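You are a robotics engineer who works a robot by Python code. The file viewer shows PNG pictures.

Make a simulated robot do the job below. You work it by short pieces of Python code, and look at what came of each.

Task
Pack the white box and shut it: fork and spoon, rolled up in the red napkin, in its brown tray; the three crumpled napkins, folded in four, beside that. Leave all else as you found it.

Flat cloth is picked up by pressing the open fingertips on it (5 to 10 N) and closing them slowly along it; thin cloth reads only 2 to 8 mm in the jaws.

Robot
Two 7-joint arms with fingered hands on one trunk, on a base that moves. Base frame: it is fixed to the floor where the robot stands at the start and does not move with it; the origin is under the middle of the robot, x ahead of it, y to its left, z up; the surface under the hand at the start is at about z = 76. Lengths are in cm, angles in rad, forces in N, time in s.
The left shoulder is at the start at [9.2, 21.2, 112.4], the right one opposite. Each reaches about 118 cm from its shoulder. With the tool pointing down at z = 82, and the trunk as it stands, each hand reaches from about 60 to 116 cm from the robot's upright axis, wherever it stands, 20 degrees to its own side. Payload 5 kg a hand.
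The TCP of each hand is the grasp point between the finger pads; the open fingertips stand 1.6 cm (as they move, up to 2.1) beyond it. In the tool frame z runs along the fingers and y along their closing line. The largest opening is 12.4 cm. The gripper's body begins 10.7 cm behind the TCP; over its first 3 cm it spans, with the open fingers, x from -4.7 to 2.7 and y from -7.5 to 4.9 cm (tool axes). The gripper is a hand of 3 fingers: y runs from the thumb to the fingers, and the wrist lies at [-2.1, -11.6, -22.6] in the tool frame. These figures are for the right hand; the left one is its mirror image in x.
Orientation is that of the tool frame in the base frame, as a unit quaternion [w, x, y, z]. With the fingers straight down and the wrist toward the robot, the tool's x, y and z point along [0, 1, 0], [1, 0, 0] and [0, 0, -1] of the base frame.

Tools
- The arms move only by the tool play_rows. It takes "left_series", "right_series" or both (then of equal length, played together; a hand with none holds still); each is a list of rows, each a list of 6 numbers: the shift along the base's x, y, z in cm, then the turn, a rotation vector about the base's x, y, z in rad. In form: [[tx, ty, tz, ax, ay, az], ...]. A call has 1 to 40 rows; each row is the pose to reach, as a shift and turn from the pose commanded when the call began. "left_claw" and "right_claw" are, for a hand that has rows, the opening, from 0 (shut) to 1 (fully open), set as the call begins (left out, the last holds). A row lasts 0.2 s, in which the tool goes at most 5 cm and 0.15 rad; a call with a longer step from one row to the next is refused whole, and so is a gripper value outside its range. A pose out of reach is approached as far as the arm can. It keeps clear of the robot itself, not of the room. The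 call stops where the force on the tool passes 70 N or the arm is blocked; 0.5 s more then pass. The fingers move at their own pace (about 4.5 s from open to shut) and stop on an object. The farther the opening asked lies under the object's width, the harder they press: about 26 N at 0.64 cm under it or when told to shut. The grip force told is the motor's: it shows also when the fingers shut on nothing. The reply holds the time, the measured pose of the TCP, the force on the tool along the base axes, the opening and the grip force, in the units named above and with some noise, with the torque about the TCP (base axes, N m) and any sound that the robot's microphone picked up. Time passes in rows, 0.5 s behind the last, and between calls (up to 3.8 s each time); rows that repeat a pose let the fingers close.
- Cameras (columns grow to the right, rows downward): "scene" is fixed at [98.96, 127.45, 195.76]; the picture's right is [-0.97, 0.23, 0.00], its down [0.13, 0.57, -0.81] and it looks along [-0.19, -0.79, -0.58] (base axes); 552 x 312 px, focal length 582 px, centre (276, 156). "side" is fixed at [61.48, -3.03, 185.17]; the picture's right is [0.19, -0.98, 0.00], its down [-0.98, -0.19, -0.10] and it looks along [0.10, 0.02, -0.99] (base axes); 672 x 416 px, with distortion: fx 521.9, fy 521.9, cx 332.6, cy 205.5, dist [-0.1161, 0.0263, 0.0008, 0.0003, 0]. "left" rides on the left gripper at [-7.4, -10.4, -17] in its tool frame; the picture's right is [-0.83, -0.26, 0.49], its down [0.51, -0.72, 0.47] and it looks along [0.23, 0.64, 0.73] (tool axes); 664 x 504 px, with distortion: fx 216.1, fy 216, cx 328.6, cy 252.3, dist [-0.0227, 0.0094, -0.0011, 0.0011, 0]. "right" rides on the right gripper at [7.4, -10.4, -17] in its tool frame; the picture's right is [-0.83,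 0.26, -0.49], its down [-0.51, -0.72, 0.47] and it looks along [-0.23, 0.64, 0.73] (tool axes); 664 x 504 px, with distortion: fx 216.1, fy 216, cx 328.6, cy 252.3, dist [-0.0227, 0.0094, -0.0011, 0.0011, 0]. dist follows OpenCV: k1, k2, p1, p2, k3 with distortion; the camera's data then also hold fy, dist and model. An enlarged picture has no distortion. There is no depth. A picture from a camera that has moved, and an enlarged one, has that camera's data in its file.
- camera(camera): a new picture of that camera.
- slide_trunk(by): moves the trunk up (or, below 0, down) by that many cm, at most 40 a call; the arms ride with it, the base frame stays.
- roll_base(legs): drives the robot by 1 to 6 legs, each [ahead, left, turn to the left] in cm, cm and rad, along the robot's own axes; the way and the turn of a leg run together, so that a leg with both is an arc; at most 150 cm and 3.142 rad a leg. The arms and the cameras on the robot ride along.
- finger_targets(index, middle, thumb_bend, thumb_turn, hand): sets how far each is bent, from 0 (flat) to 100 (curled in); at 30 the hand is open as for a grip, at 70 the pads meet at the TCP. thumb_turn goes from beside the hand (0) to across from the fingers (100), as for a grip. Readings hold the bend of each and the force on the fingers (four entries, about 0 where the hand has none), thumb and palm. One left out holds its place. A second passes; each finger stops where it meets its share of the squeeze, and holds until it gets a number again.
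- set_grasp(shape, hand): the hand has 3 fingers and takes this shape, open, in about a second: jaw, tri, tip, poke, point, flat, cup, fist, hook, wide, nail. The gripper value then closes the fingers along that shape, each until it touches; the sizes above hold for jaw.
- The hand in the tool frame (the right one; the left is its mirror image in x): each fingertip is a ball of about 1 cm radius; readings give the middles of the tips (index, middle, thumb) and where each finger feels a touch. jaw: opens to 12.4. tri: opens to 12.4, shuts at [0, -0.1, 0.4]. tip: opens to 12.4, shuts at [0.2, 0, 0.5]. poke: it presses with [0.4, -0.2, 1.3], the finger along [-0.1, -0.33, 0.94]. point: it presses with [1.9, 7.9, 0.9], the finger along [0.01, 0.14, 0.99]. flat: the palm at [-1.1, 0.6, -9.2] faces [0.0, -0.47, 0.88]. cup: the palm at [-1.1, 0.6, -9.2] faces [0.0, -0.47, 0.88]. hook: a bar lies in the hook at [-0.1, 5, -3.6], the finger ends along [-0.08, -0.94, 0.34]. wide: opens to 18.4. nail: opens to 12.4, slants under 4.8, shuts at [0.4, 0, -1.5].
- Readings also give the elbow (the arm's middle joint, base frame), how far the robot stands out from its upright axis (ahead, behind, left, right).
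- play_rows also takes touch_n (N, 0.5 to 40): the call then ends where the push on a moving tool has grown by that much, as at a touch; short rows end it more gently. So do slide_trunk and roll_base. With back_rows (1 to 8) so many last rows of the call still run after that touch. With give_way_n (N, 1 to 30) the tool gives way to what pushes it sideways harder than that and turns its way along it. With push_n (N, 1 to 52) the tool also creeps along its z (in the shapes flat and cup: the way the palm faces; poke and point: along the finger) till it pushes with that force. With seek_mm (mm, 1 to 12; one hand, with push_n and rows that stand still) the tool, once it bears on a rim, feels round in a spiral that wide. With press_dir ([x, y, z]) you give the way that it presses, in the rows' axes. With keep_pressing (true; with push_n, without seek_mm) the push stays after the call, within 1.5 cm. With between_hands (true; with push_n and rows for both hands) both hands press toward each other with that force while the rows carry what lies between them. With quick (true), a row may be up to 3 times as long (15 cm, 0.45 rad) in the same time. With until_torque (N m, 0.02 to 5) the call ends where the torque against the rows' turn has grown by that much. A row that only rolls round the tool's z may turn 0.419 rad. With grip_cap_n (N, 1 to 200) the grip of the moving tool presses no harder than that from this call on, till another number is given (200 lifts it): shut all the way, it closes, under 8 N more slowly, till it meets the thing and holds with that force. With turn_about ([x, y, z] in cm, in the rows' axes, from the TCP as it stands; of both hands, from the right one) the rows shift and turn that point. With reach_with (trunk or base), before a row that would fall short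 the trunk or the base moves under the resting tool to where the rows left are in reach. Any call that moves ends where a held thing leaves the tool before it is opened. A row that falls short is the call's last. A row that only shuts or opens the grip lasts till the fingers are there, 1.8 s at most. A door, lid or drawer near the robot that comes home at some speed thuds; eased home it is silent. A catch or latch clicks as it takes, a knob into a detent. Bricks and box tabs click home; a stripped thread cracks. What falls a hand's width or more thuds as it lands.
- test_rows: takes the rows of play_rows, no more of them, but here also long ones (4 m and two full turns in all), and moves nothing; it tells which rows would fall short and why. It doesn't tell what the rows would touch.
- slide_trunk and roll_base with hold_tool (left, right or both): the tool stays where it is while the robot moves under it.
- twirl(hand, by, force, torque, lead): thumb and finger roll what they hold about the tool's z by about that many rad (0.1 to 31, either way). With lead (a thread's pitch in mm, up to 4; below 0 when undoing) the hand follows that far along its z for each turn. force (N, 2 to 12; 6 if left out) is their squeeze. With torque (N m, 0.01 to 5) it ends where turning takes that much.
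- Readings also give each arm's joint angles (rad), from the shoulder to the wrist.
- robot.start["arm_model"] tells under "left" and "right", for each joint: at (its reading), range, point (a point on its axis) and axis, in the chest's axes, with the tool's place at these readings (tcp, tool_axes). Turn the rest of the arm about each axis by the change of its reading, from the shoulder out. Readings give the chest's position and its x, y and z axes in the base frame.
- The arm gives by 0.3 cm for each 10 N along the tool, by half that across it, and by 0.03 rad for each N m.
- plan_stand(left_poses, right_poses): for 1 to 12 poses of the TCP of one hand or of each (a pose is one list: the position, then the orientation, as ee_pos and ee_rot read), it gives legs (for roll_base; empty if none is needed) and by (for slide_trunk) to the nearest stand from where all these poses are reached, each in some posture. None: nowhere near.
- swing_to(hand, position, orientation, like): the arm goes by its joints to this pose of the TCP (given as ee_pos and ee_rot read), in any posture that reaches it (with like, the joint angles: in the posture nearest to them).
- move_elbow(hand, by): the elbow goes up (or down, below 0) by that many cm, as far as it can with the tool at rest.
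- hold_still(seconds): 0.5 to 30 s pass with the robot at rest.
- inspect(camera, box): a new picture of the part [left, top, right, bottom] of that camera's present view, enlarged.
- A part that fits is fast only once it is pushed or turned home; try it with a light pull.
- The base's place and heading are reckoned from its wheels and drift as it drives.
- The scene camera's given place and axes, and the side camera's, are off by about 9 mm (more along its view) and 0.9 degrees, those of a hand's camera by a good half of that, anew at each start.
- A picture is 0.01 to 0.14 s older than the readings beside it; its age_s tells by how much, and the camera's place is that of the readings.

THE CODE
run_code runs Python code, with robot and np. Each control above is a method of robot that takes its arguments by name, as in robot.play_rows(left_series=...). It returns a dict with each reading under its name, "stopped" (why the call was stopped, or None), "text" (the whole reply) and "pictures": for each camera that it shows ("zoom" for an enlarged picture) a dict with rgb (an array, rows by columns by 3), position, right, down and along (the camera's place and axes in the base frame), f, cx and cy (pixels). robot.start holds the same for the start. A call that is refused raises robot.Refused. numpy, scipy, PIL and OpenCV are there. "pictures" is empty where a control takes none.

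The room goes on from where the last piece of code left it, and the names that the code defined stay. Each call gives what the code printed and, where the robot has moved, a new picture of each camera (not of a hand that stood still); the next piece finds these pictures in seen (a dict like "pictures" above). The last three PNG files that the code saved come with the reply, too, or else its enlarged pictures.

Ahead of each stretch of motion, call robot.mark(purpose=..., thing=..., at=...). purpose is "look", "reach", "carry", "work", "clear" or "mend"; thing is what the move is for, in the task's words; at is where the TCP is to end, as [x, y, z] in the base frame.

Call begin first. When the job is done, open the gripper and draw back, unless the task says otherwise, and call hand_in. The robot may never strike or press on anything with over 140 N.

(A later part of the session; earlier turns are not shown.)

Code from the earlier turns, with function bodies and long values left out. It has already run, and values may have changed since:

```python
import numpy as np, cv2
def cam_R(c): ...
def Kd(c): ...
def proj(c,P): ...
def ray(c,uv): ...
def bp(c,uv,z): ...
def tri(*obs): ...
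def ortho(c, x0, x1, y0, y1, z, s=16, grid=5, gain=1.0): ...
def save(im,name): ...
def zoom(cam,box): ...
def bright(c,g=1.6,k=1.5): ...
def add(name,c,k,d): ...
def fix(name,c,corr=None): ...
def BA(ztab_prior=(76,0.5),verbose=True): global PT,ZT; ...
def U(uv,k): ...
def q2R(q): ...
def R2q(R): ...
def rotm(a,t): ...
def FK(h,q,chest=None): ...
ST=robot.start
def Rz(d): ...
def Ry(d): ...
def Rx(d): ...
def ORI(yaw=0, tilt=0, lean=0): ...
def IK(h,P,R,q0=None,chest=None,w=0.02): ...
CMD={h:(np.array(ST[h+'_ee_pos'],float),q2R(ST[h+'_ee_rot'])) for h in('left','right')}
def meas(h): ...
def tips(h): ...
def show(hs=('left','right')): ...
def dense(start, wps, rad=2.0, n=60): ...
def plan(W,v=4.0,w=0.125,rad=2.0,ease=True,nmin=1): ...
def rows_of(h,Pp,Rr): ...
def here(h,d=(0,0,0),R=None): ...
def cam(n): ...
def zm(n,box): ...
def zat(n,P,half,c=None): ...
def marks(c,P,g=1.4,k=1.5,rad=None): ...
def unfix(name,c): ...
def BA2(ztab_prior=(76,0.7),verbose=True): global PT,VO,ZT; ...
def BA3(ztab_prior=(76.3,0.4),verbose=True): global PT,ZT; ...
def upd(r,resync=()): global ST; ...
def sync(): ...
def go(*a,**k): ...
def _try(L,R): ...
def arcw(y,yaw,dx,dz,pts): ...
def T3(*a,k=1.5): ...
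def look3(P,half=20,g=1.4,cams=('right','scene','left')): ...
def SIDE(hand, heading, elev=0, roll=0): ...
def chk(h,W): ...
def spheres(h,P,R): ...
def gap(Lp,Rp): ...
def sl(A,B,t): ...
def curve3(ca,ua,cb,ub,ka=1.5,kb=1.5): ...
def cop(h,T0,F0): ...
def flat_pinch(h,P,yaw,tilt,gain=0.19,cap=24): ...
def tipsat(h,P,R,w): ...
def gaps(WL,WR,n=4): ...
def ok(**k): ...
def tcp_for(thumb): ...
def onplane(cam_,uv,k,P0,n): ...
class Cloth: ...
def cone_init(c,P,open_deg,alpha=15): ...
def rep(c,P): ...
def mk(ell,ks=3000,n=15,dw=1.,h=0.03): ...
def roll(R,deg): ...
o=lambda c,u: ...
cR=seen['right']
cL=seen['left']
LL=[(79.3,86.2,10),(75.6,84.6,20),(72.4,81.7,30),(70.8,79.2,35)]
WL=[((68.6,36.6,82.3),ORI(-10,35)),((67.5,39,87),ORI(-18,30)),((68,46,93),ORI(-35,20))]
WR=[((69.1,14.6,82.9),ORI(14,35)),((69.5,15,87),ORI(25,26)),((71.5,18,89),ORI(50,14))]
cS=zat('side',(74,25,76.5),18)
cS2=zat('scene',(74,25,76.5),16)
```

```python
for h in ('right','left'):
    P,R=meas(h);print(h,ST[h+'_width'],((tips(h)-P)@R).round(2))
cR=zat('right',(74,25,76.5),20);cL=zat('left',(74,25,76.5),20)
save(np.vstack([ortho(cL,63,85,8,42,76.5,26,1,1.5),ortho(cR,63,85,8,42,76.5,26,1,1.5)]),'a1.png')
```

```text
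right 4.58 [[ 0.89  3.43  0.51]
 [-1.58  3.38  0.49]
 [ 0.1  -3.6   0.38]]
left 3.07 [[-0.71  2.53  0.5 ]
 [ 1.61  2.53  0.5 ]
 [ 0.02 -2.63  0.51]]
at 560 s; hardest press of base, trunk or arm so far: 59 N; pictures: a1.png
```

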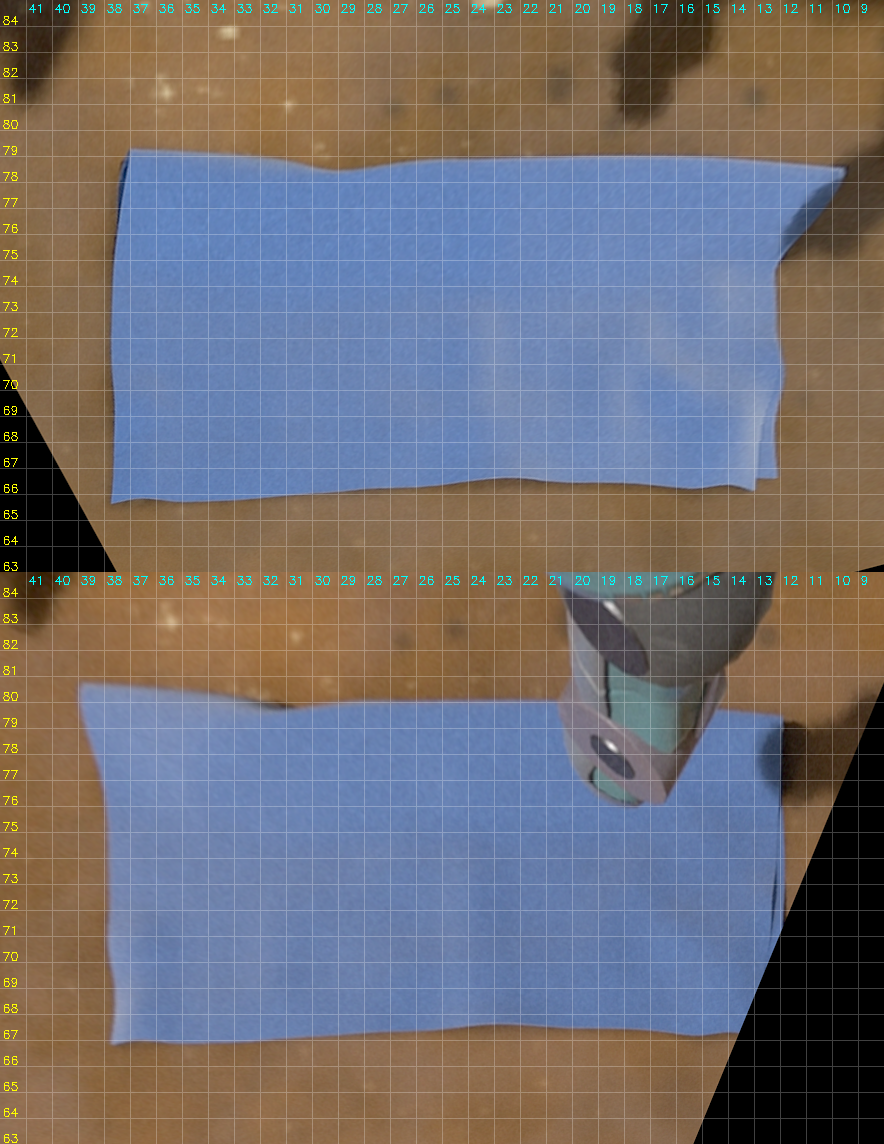

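```python
robot.mark(purpose='reach',thing='blue napkin, middle line',at=[73.3,24.9,78.3])
go(R=[((72.8,23,85),ORI(80,4)),((73.3,24.9,80.5),ORI(90,0.5)),((73.3,24.9,78.7),ORI(90,0.5))],v=2.5,rad=1.0,quiet=True)
T0=np.array(ST['right_wrist_torque']);F0=np.array(ST['right_contact_force'])
def cp():
    T=np.array(ST['right_wrist_torque'])-T0;F=np.array(ST['right_contact_force'])-F0
    p=np.array([-100*(T[1]+0.015*F[0]),100*(T[0]-0.015*F[1])])/F[2];print('F',F.round(1),'cop',p.round(2),'tips',tips('right').round(2).tolist(),ST['right_finger forces'],ST['right_width']);return p
go(R=[here('right')],nmin=5,push_n=10)
e=cp()
cs=look3((73.3,25,77),17,1.7,('right','left'))
```

```text
t 563.6 stopped None
right P [73.32, 24.98, 78.2] cmd [73.34 25.   77.91] rerr [-0.002 -0.004 -0.   ] F [-1.2, -1.5, 9.7] w 4.83 g 0.1 ff [0.1, 0.0, 0.1, 0.1, 0.2, 0.0] el [51.72, -21.5, 114.31]
  > right joints allow a turn about the tool's z of: [0.349, -2.269]
  > hardest press of base, trunk or arm so far: 59 N
  > stops so far: 1
F [-1.6 -1.5  9.4] cop [ 0.47 -1.36] tips [[72.42, 28.33, 77.82], [74.96, 28.31, 77.71], [73.32, 21.33, 77.78]] [0.1, 0.0, 0.1, 0.1, 0.2, 0.0] 4.83
at 564 s; hardest press of base, trunk or arm so far: 59 N; pictures: scene, right, side, a1.png, a2.png
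```

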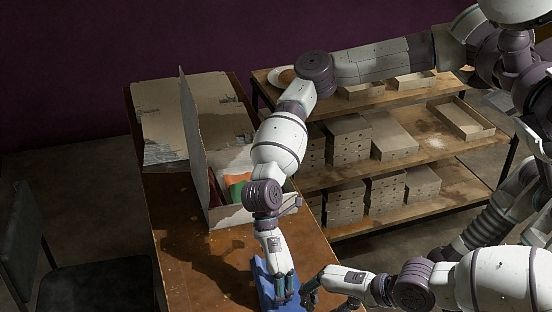

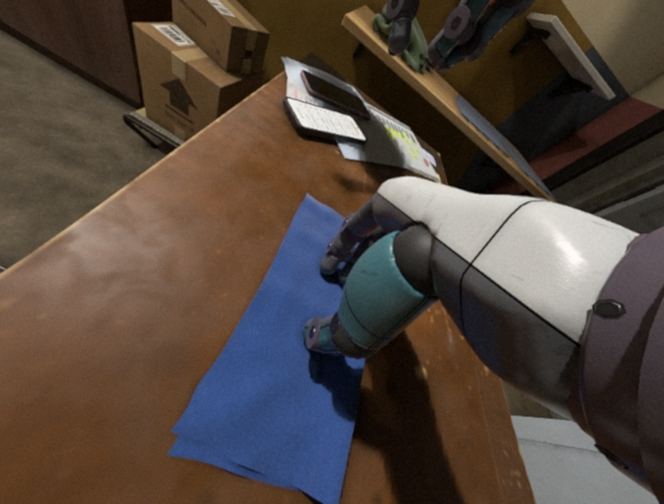

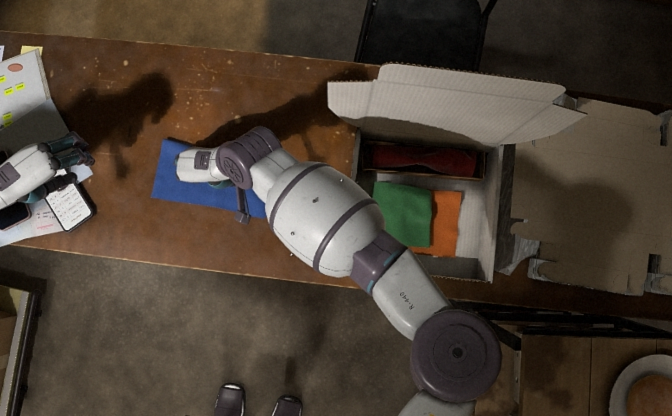

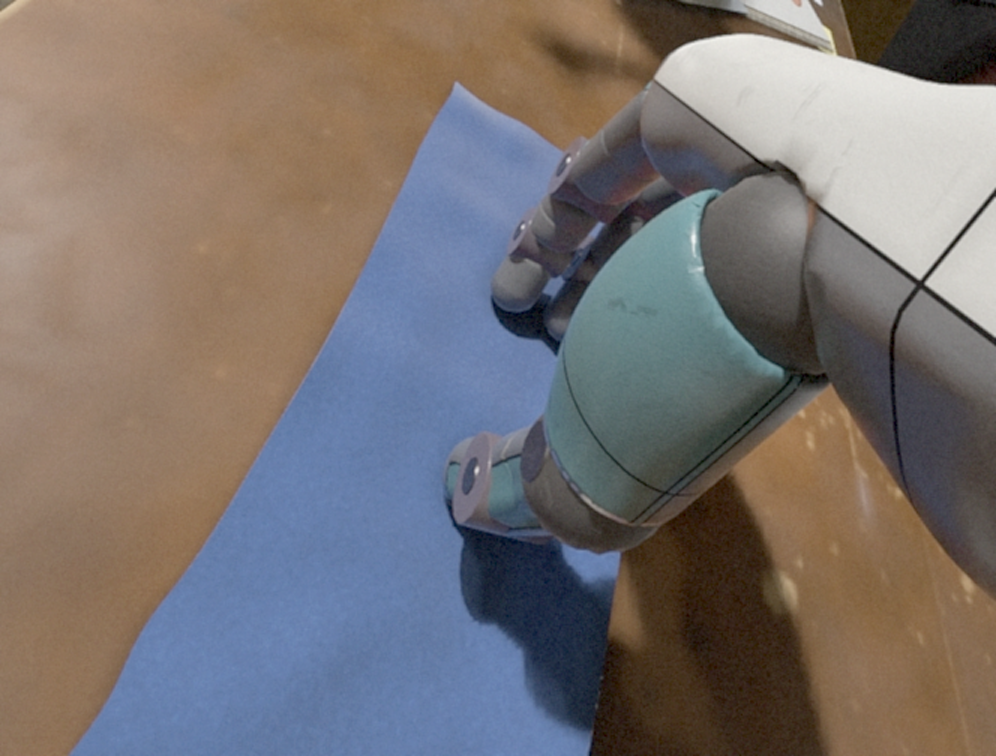

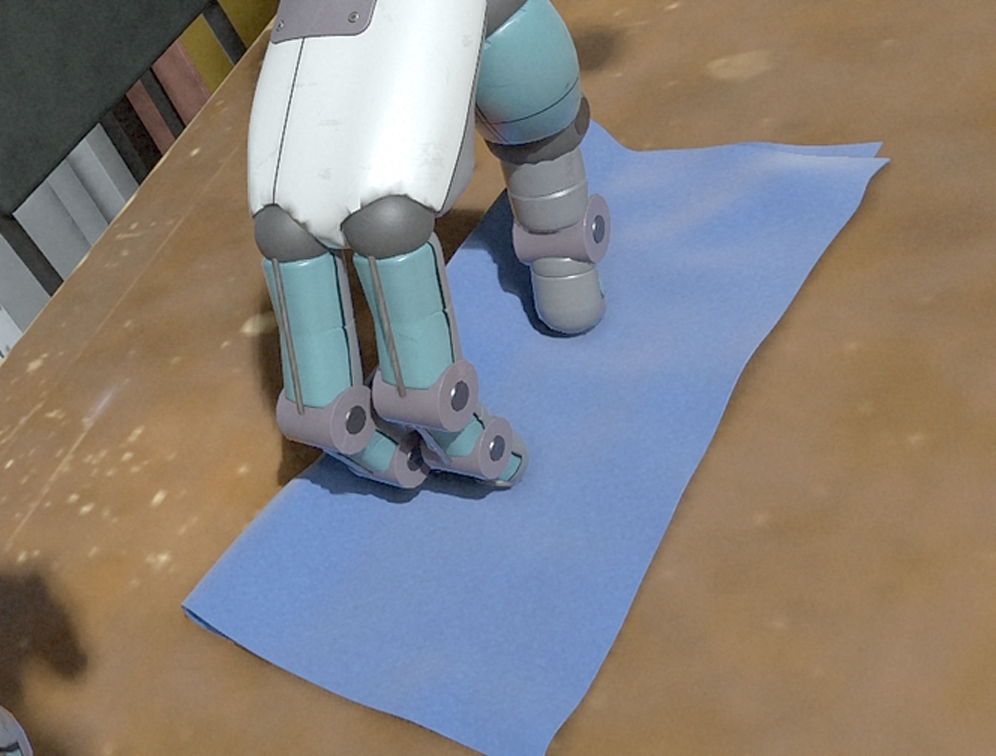

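```python
robot.mark(purpose='work',thing='blue napkin, pinch at the middle line',at=[73.3,24.9,78.2])
go(R=[here('right',(0,0,0),ORI(90,0.25,-1.5))],nmin=4,push_n=10)
e=cp()
```

```text
t 564.7 stopped None
right P [73.34, 24.98, 78.19] cmd [73.36 25.   77.91] rerr [-0.002 -0.006  0.   ] F [-0.9, -1.1, 9.3] w 4.83 g 0.1 ff [2.2, 0.1, 0.1, 0.0, 2.3, 0.0] el [51.71, -21.71, 114.59]
  > right joints allow a turn about the tool's z of: [0.175, -2.269]
  > hardest press of base, trunk or arm so far: 59 N
  > stops so far: 1
F [-1.3 -1.1  9. ] cop [ 0.55 -0.82] tips [[72.57, 28.27, 77.71], [74.91, 28.43, 77.78], [73.36, 21.56, 77.79]] [2.2, 0.1, 0.1, 0.0, 2.3, 0.0] 4.83
at 565 s; hardest press of base, trunk or arm so far: 59 N; pictures: scene, side
```

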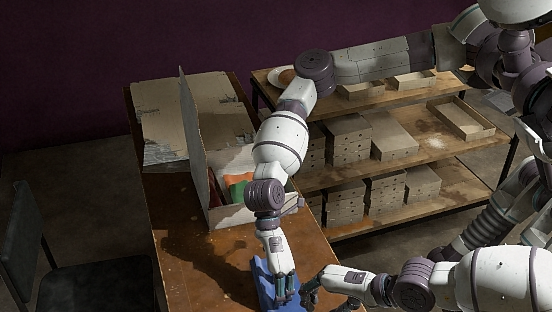

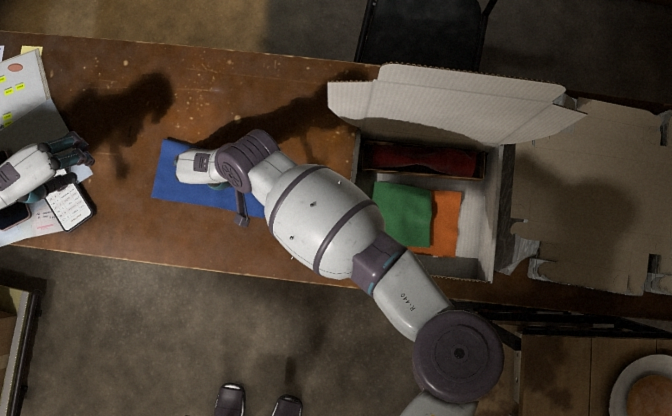

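```python
c0L=cs[1];c0R=cs[0]
go(R=[here('right',(0,0,0),ORI(90,0.05,-1.5))],rc=2.4,nmin=1,hold=4,push_n=10,grip_cap_n=24)
e=cp()
cs=look3((73.3,25,77),17,1.7,('right','left'))
```

```text
t 566.2 stopped None
right P [73.37, 25.13, 77.98] cmd [73.37 25.1  77.75] rerr [ 0.003 -0.002  0.002] F [0.1, 1.8, 7.8] w 1.82 g 5.9 ff [3.1, 0.0, 0.1, 0.0, 0.1, 0.0] el [51.69, -21.6, 114.4]
  > right joints allow a turn about the tool's z of: [0.175, -2.269]
  > hardest press of base, trunk or arm so far: 59 N
  > stops so far: 1
F [-0.3  1.8  7.5] cop [-0.47  1.37] tips [[72.6, 26.35, 77.77], [74.93, 26.66, 77.65], [73.29, 24.35, 77.98]] [3.1, 0.0, 0.1, 0.0, 0.1, 0.0] 1.82
at 567 s; hardest press of base, trunk or arm so far: 59 N; pictures: scene, right, side, a1.png, a2.png
```

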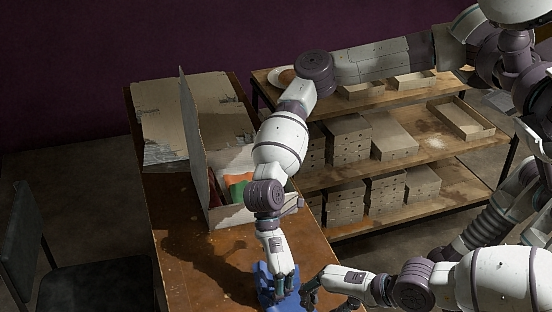

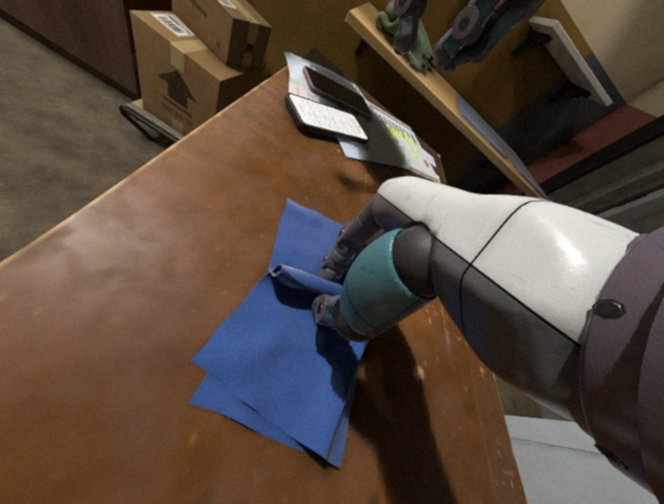

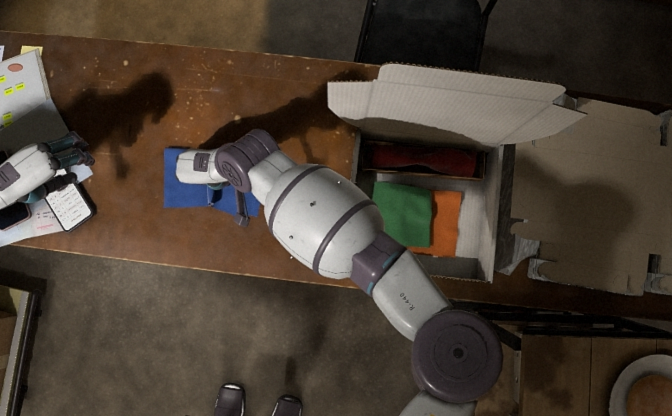

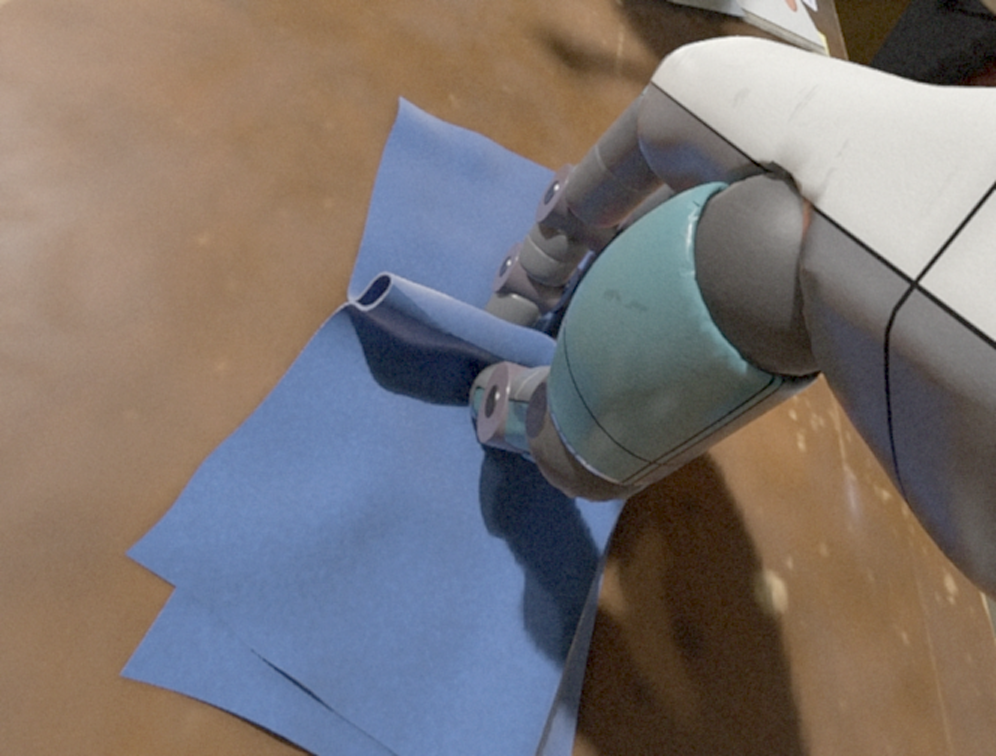

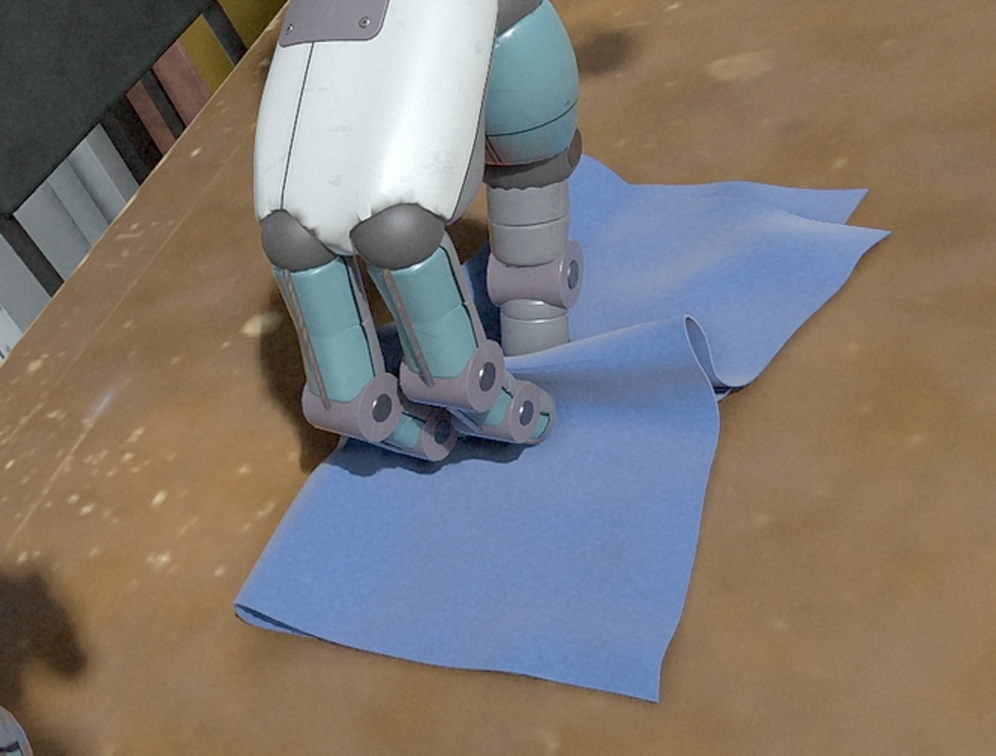

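```python
c1=zat('right',(68,25.5,77.5),5);c2=zat('left',(68,25.5,77.5),5)
save(np.hstack([bright(c1,2.2,1),bright(c2,2.2,1)]),'a1.png')
c3=zat('scene',(73,25,77.5),12);save(bright(c3,1.8,2),'a2.png')
save(np.vstack([ortho(cs[1],63,83,8,42,76.5,26,1,1.5),ortho(cs[0],63,83,8,42,76.5,26,1,1.5)]),'a3.png')
```

```text
at 567 s; hardest press of base, trunk or arm so far: 59 N; pictures: a1.png, a2.png, a3.png
```

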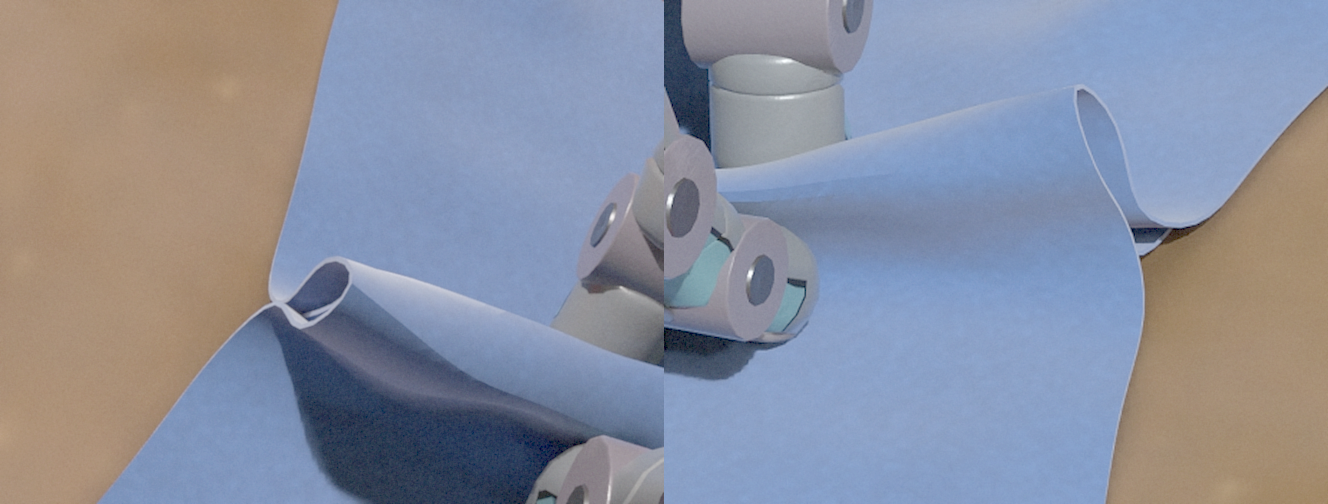

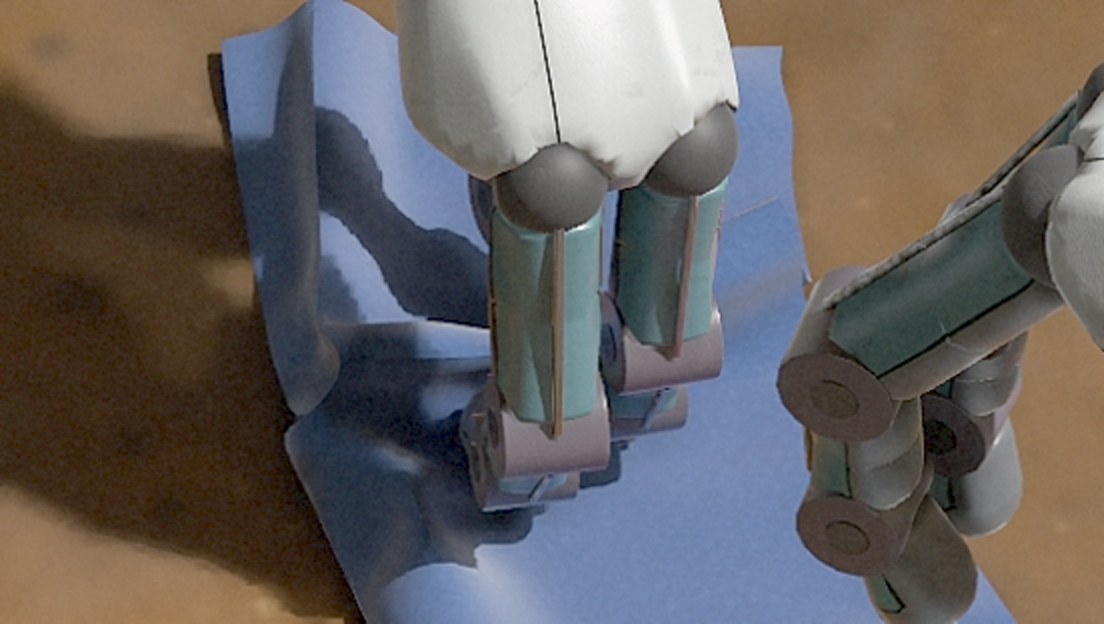

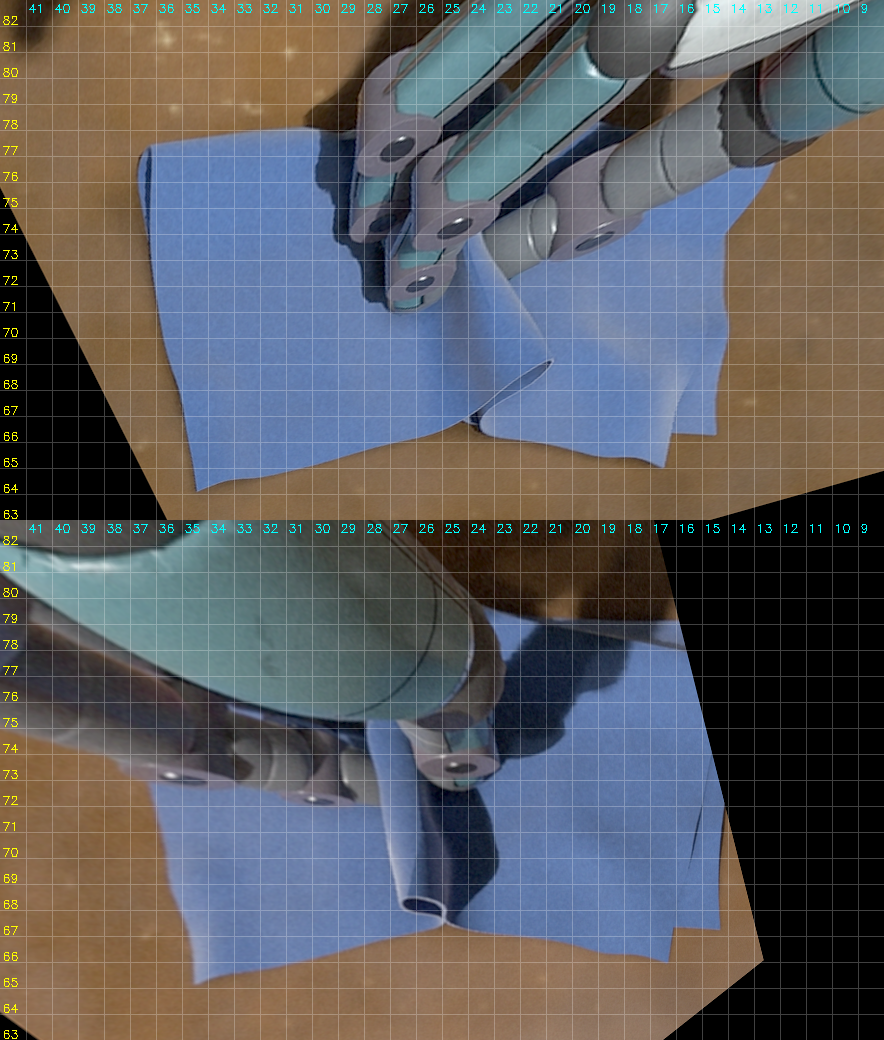

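```python
go(R=[here('right')],rc=0,nmin=1,hold=4,push_n=8,grip_cap_n=24)
robot.mark(purpose='carry',thing='blue napkin, folded in four',at=[73.3,24.5,95])
P=CMD['right'][0]
go(R=[((P[0],P[1],81),ORI(90,0,-1.5)),((73.3,24.8,95),ORI(91,0,-3))],v=2.5,rad=0.5,hold=2)
cs=look3((73.3,25,88),14,1.7,('right','scene','left'))
```

```text
t 568.5 stopped None
right P [73.27, 25.07, 78.12] cmd [73.29 25.06 77.86] rerr [ 0.003 -0.002  0.002] F [-1.4, 0.8, 8.7] w 0.83 g 24.2 ff [4.2, 0.0, 0.0, 0.0, 0.0, 0.0] el [51.7, -21.71, 114.49]
  > right joints allow a turn about the tool's z of: [0.175, -2.269]
  > hardest press of base, trunk or arm so far: 59 N
  > stops so far: 1
t 570.8 stopped None
right P [73.37, 24.66, 94.8] cmd [73.3 24.8 95. ] rerr [-0.003 -0.002  0.002] F [0.0, 0.1, 0.0] w 0.48 g 24.0 ff [0.0, 0.0, 0.1, 0.1, 0.0, 0.0] el [52.19, -24.49, 124.23]
  > right joints allow a turn about the tool's z of: [3.316, -2.443]
  > hardest press of base, trunk or arm so far: 59 N
  > stops so far: 1
at 572 s; hardest press of base, trunk or arm so far: 59 N; pictures: scene, right, side, a1.png, a2.png, a3.png
```

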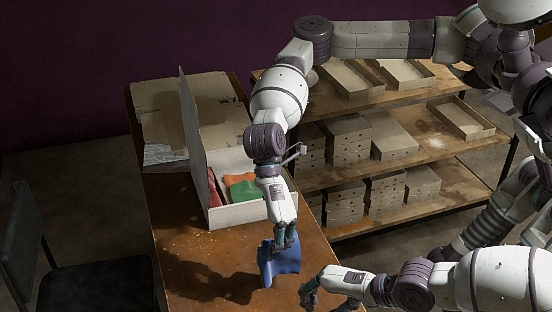

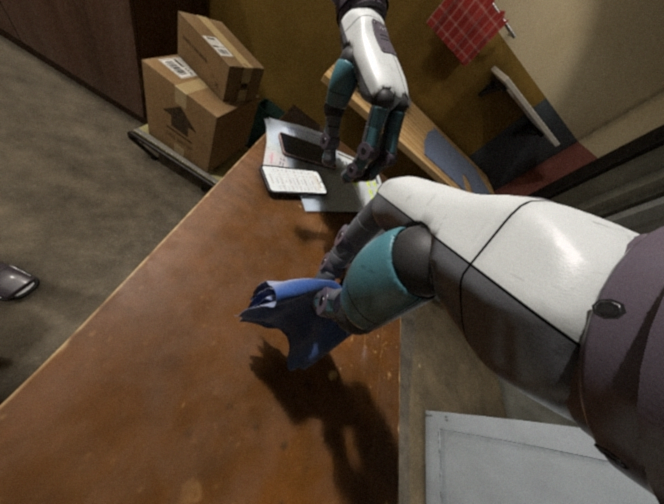

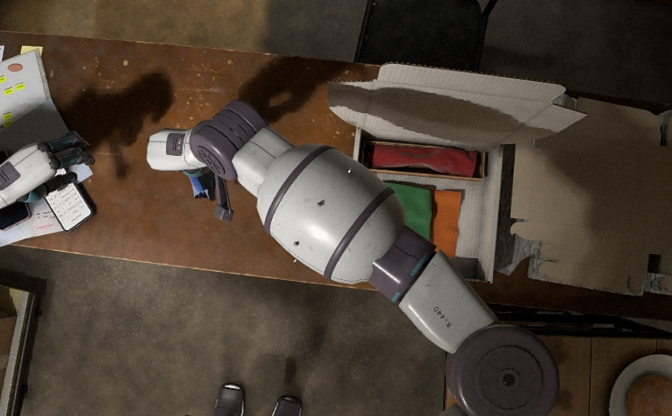

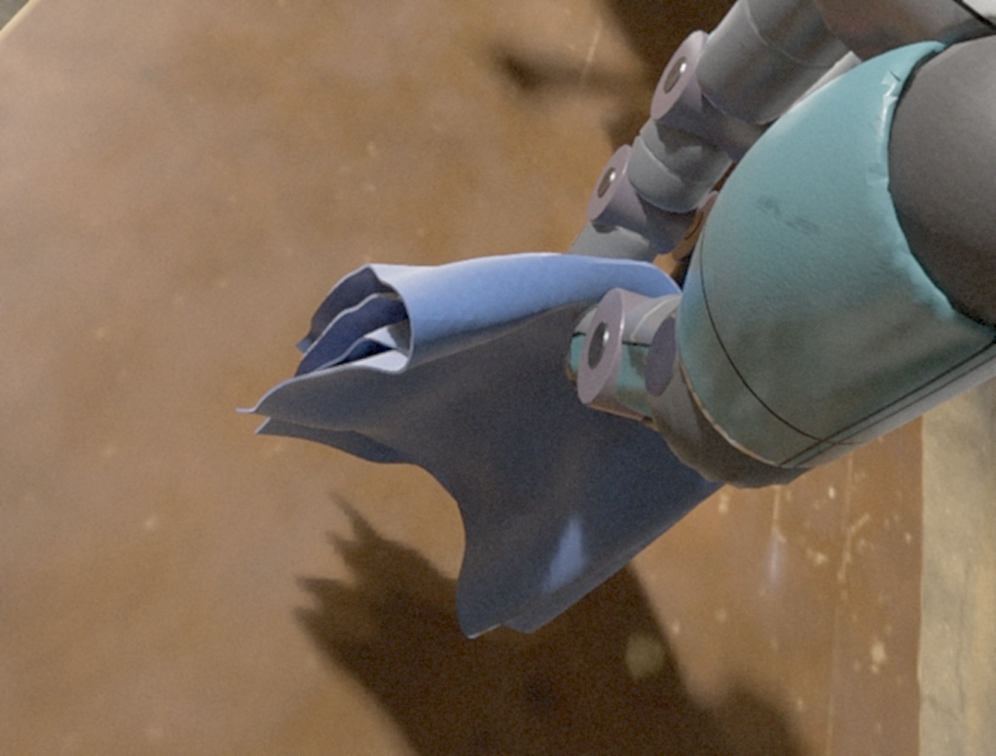

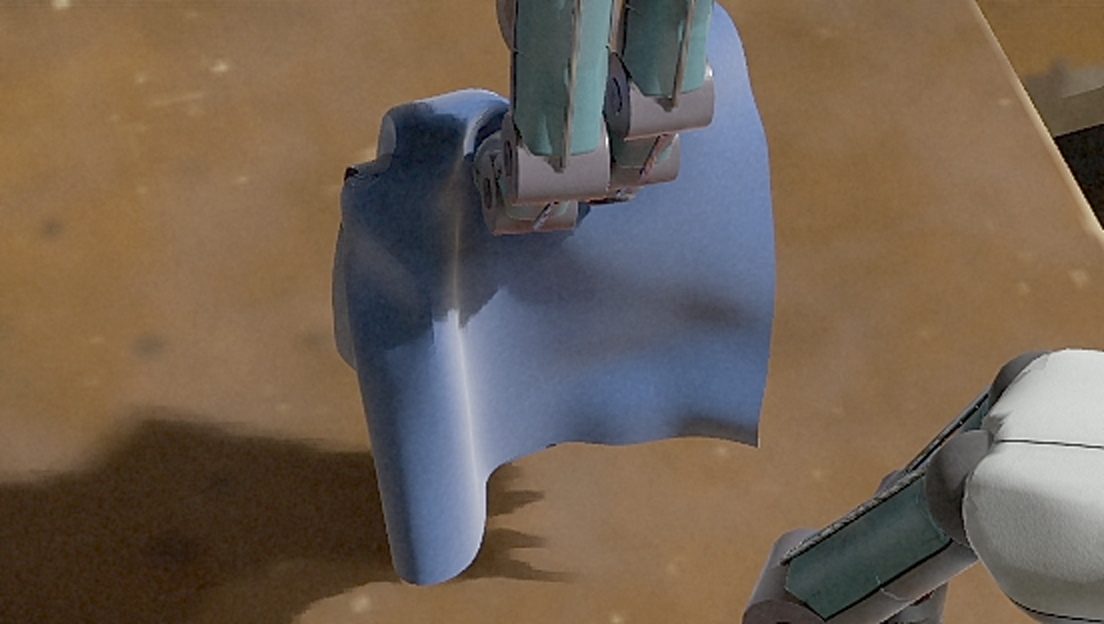

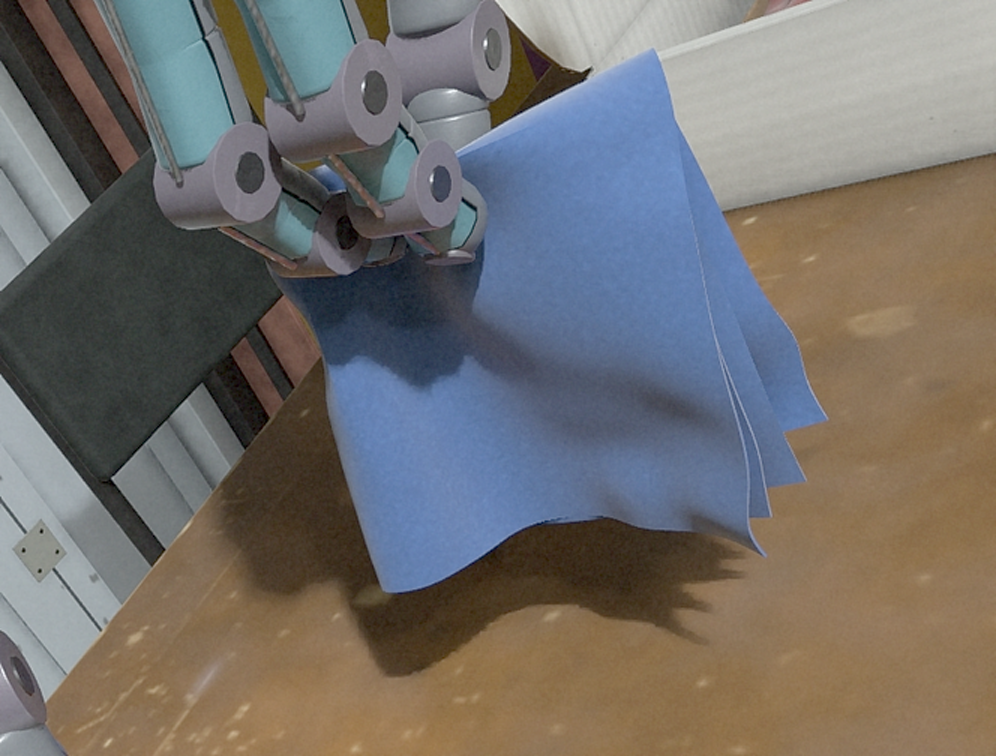

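```python
cs=look3((73.3,25,88),14,1.7,('right','scene','left'))
cr,cc,cl=cs
s2=lambda u:(cc,U(u,2))
print('c1 finger-side outer',tri(o(cl,(766,555)),s2((759,446))),tri(o(cl,(766,555)),o(cr,(297,347))))
print('c3',tri(o(cl,(806,482)),o(cr,(237,410))),tri(o(cl,(806,482)),o(cr,(256,433))))
print('c4',tri(o(cl,(828,420)),o(cr,(237,410))),tri(o(cl,(828,420)),o(cr,(256,433))))
print('top near',tri(o(cl,(654,48)),o(cr,(405,300))))
print('fold corner finger side',tri(o(cl,(390,591)),s2((420,584))))
print('fold corner thumb side',tri(o(cr,(470,637)),s2((352,368))),tri(o(cr,(527,632)),s2((352,368))))
```

```text
c1 finger-side outer (array([67.79, 24.66, 81.6 ]), [array([ 0.1, -0.8]), array([0.1, 0.5])]) (array([68.05, 24.98, 81.81]), [array([-11.4,   0.5]), array([-8.8, -0.3])])
c3 (array([67.71, 22.45, 82.22]), [array([-3.8,  0.3]), array([-3.2, -0.1])]) (array([68.29, 22.09, 81.85]), [array([-12.3,   1. ]), array([-10.5,  -0.2])])
c4 (array([67.33, 21.87, 83.83]), [array([-12.5,   1.5]), array([-10.8,  -0.3])]) (array([67.87, 21.52, 83.52]), [array([-20.7,   2.1]), array([-18.1,  -0.5])])
top near (array([68.3 , 21.98, 94.88]), [array([-9.4,  1.2]), array([-10.3,   0.1])])
fold corner finger side (array([77.69, 28.43, 82.74]), [array([ 0.3, -2.1]), array([0.4, 2. ])])
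fold corner thumb side (array([77.63, 19.85, 81.83]), [array([1.1, 1.2]), array([1.4, 0.5])]) (array([78.3 , 20.63, 83.1 ]), [array([-6.8, -8.6]), array([-8.3, -3.7])])
at 572 s; hardest press of base, trunk or arm so far: 59 N; pictures: a1.png, a2.png, a3.png
```

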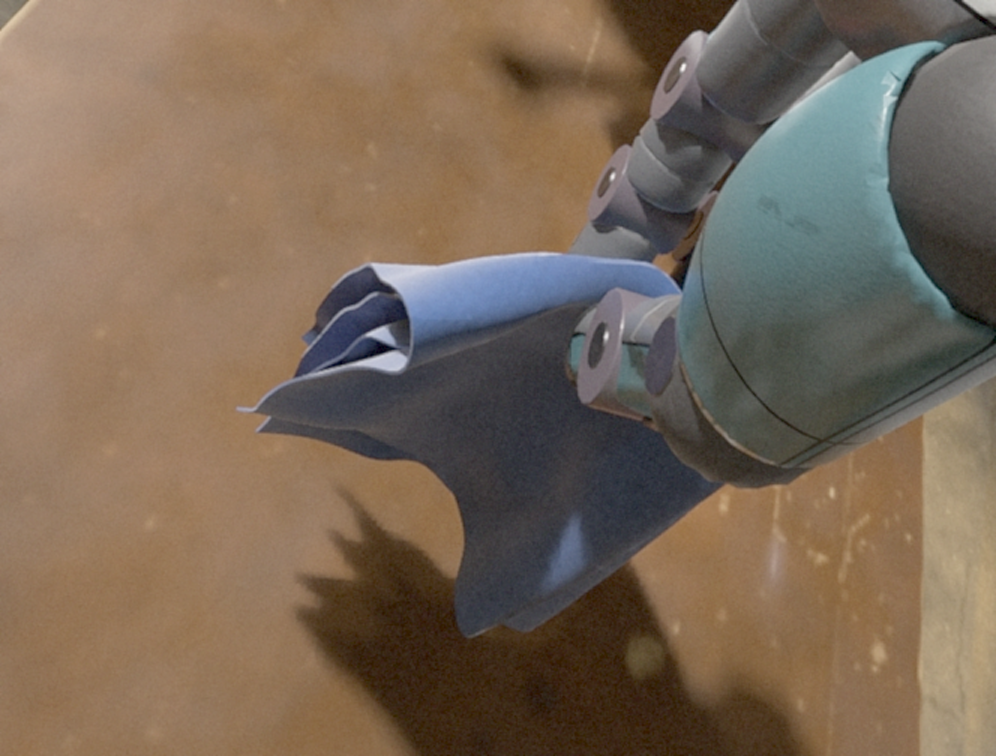

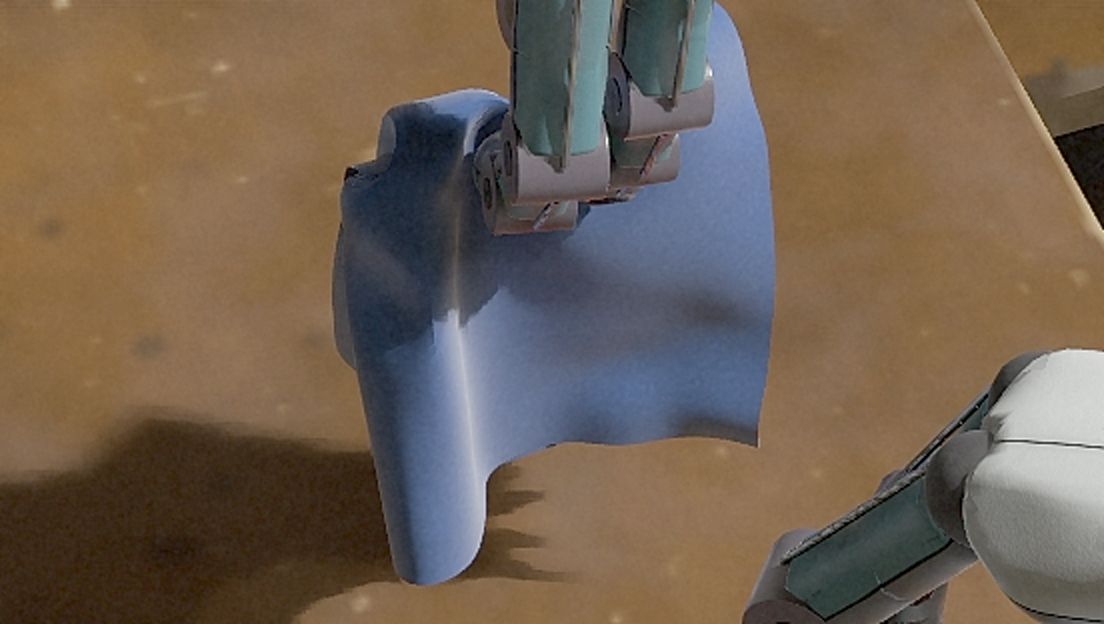

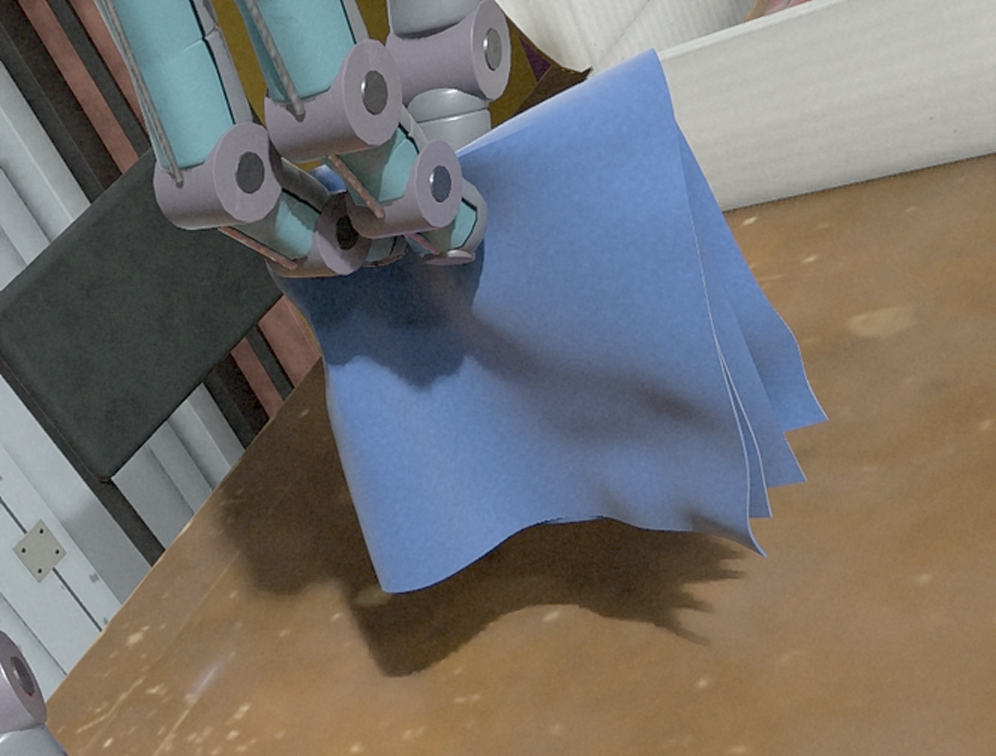

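```python
Rb=ORI(94.8,0,-7)
W=[((73.2,17,100.3),ORI(92,0,-4)),((72.8,0,101),ORI(94,0,-6)),((72,-9.6,100),Rb),((72,-10.3,93),Rb)]
if ok(R=W):
    robot.mark(purpose='carry',thing='blue napkin, into the box',at=[72.5,-22.7,81.7])
    go(R=W,v=3,rad=2.5,hold=2)
    cs=look3((72,-13,84),15,1.7,('right','scene','side'))
```

```text
12 rows: every row is in reach
t 575.3 stopped None
right P [71.96, -10.33, 92.95] cmd [ 72.  -10.3  93. ] rerr [0.001 0.002 0.002] F [0.0, -0.2, -0.2] w 0.48 g 24.0 ff [0.1, 0.0, 0.0, 0.0, 0.0, 0.0] el [36.39, -46.91, 122.31]
  > right joints allow a turn about the tool's z of: [3.491, -2.269]
  > hardest press of base, trunk or arm so far: 59 N
  > stops so far: 1
at 576 s; hardest press of base, trunk or arm so far: 59 N; pictures: scene, right, side, a1.png, a2.png, a3.png
```

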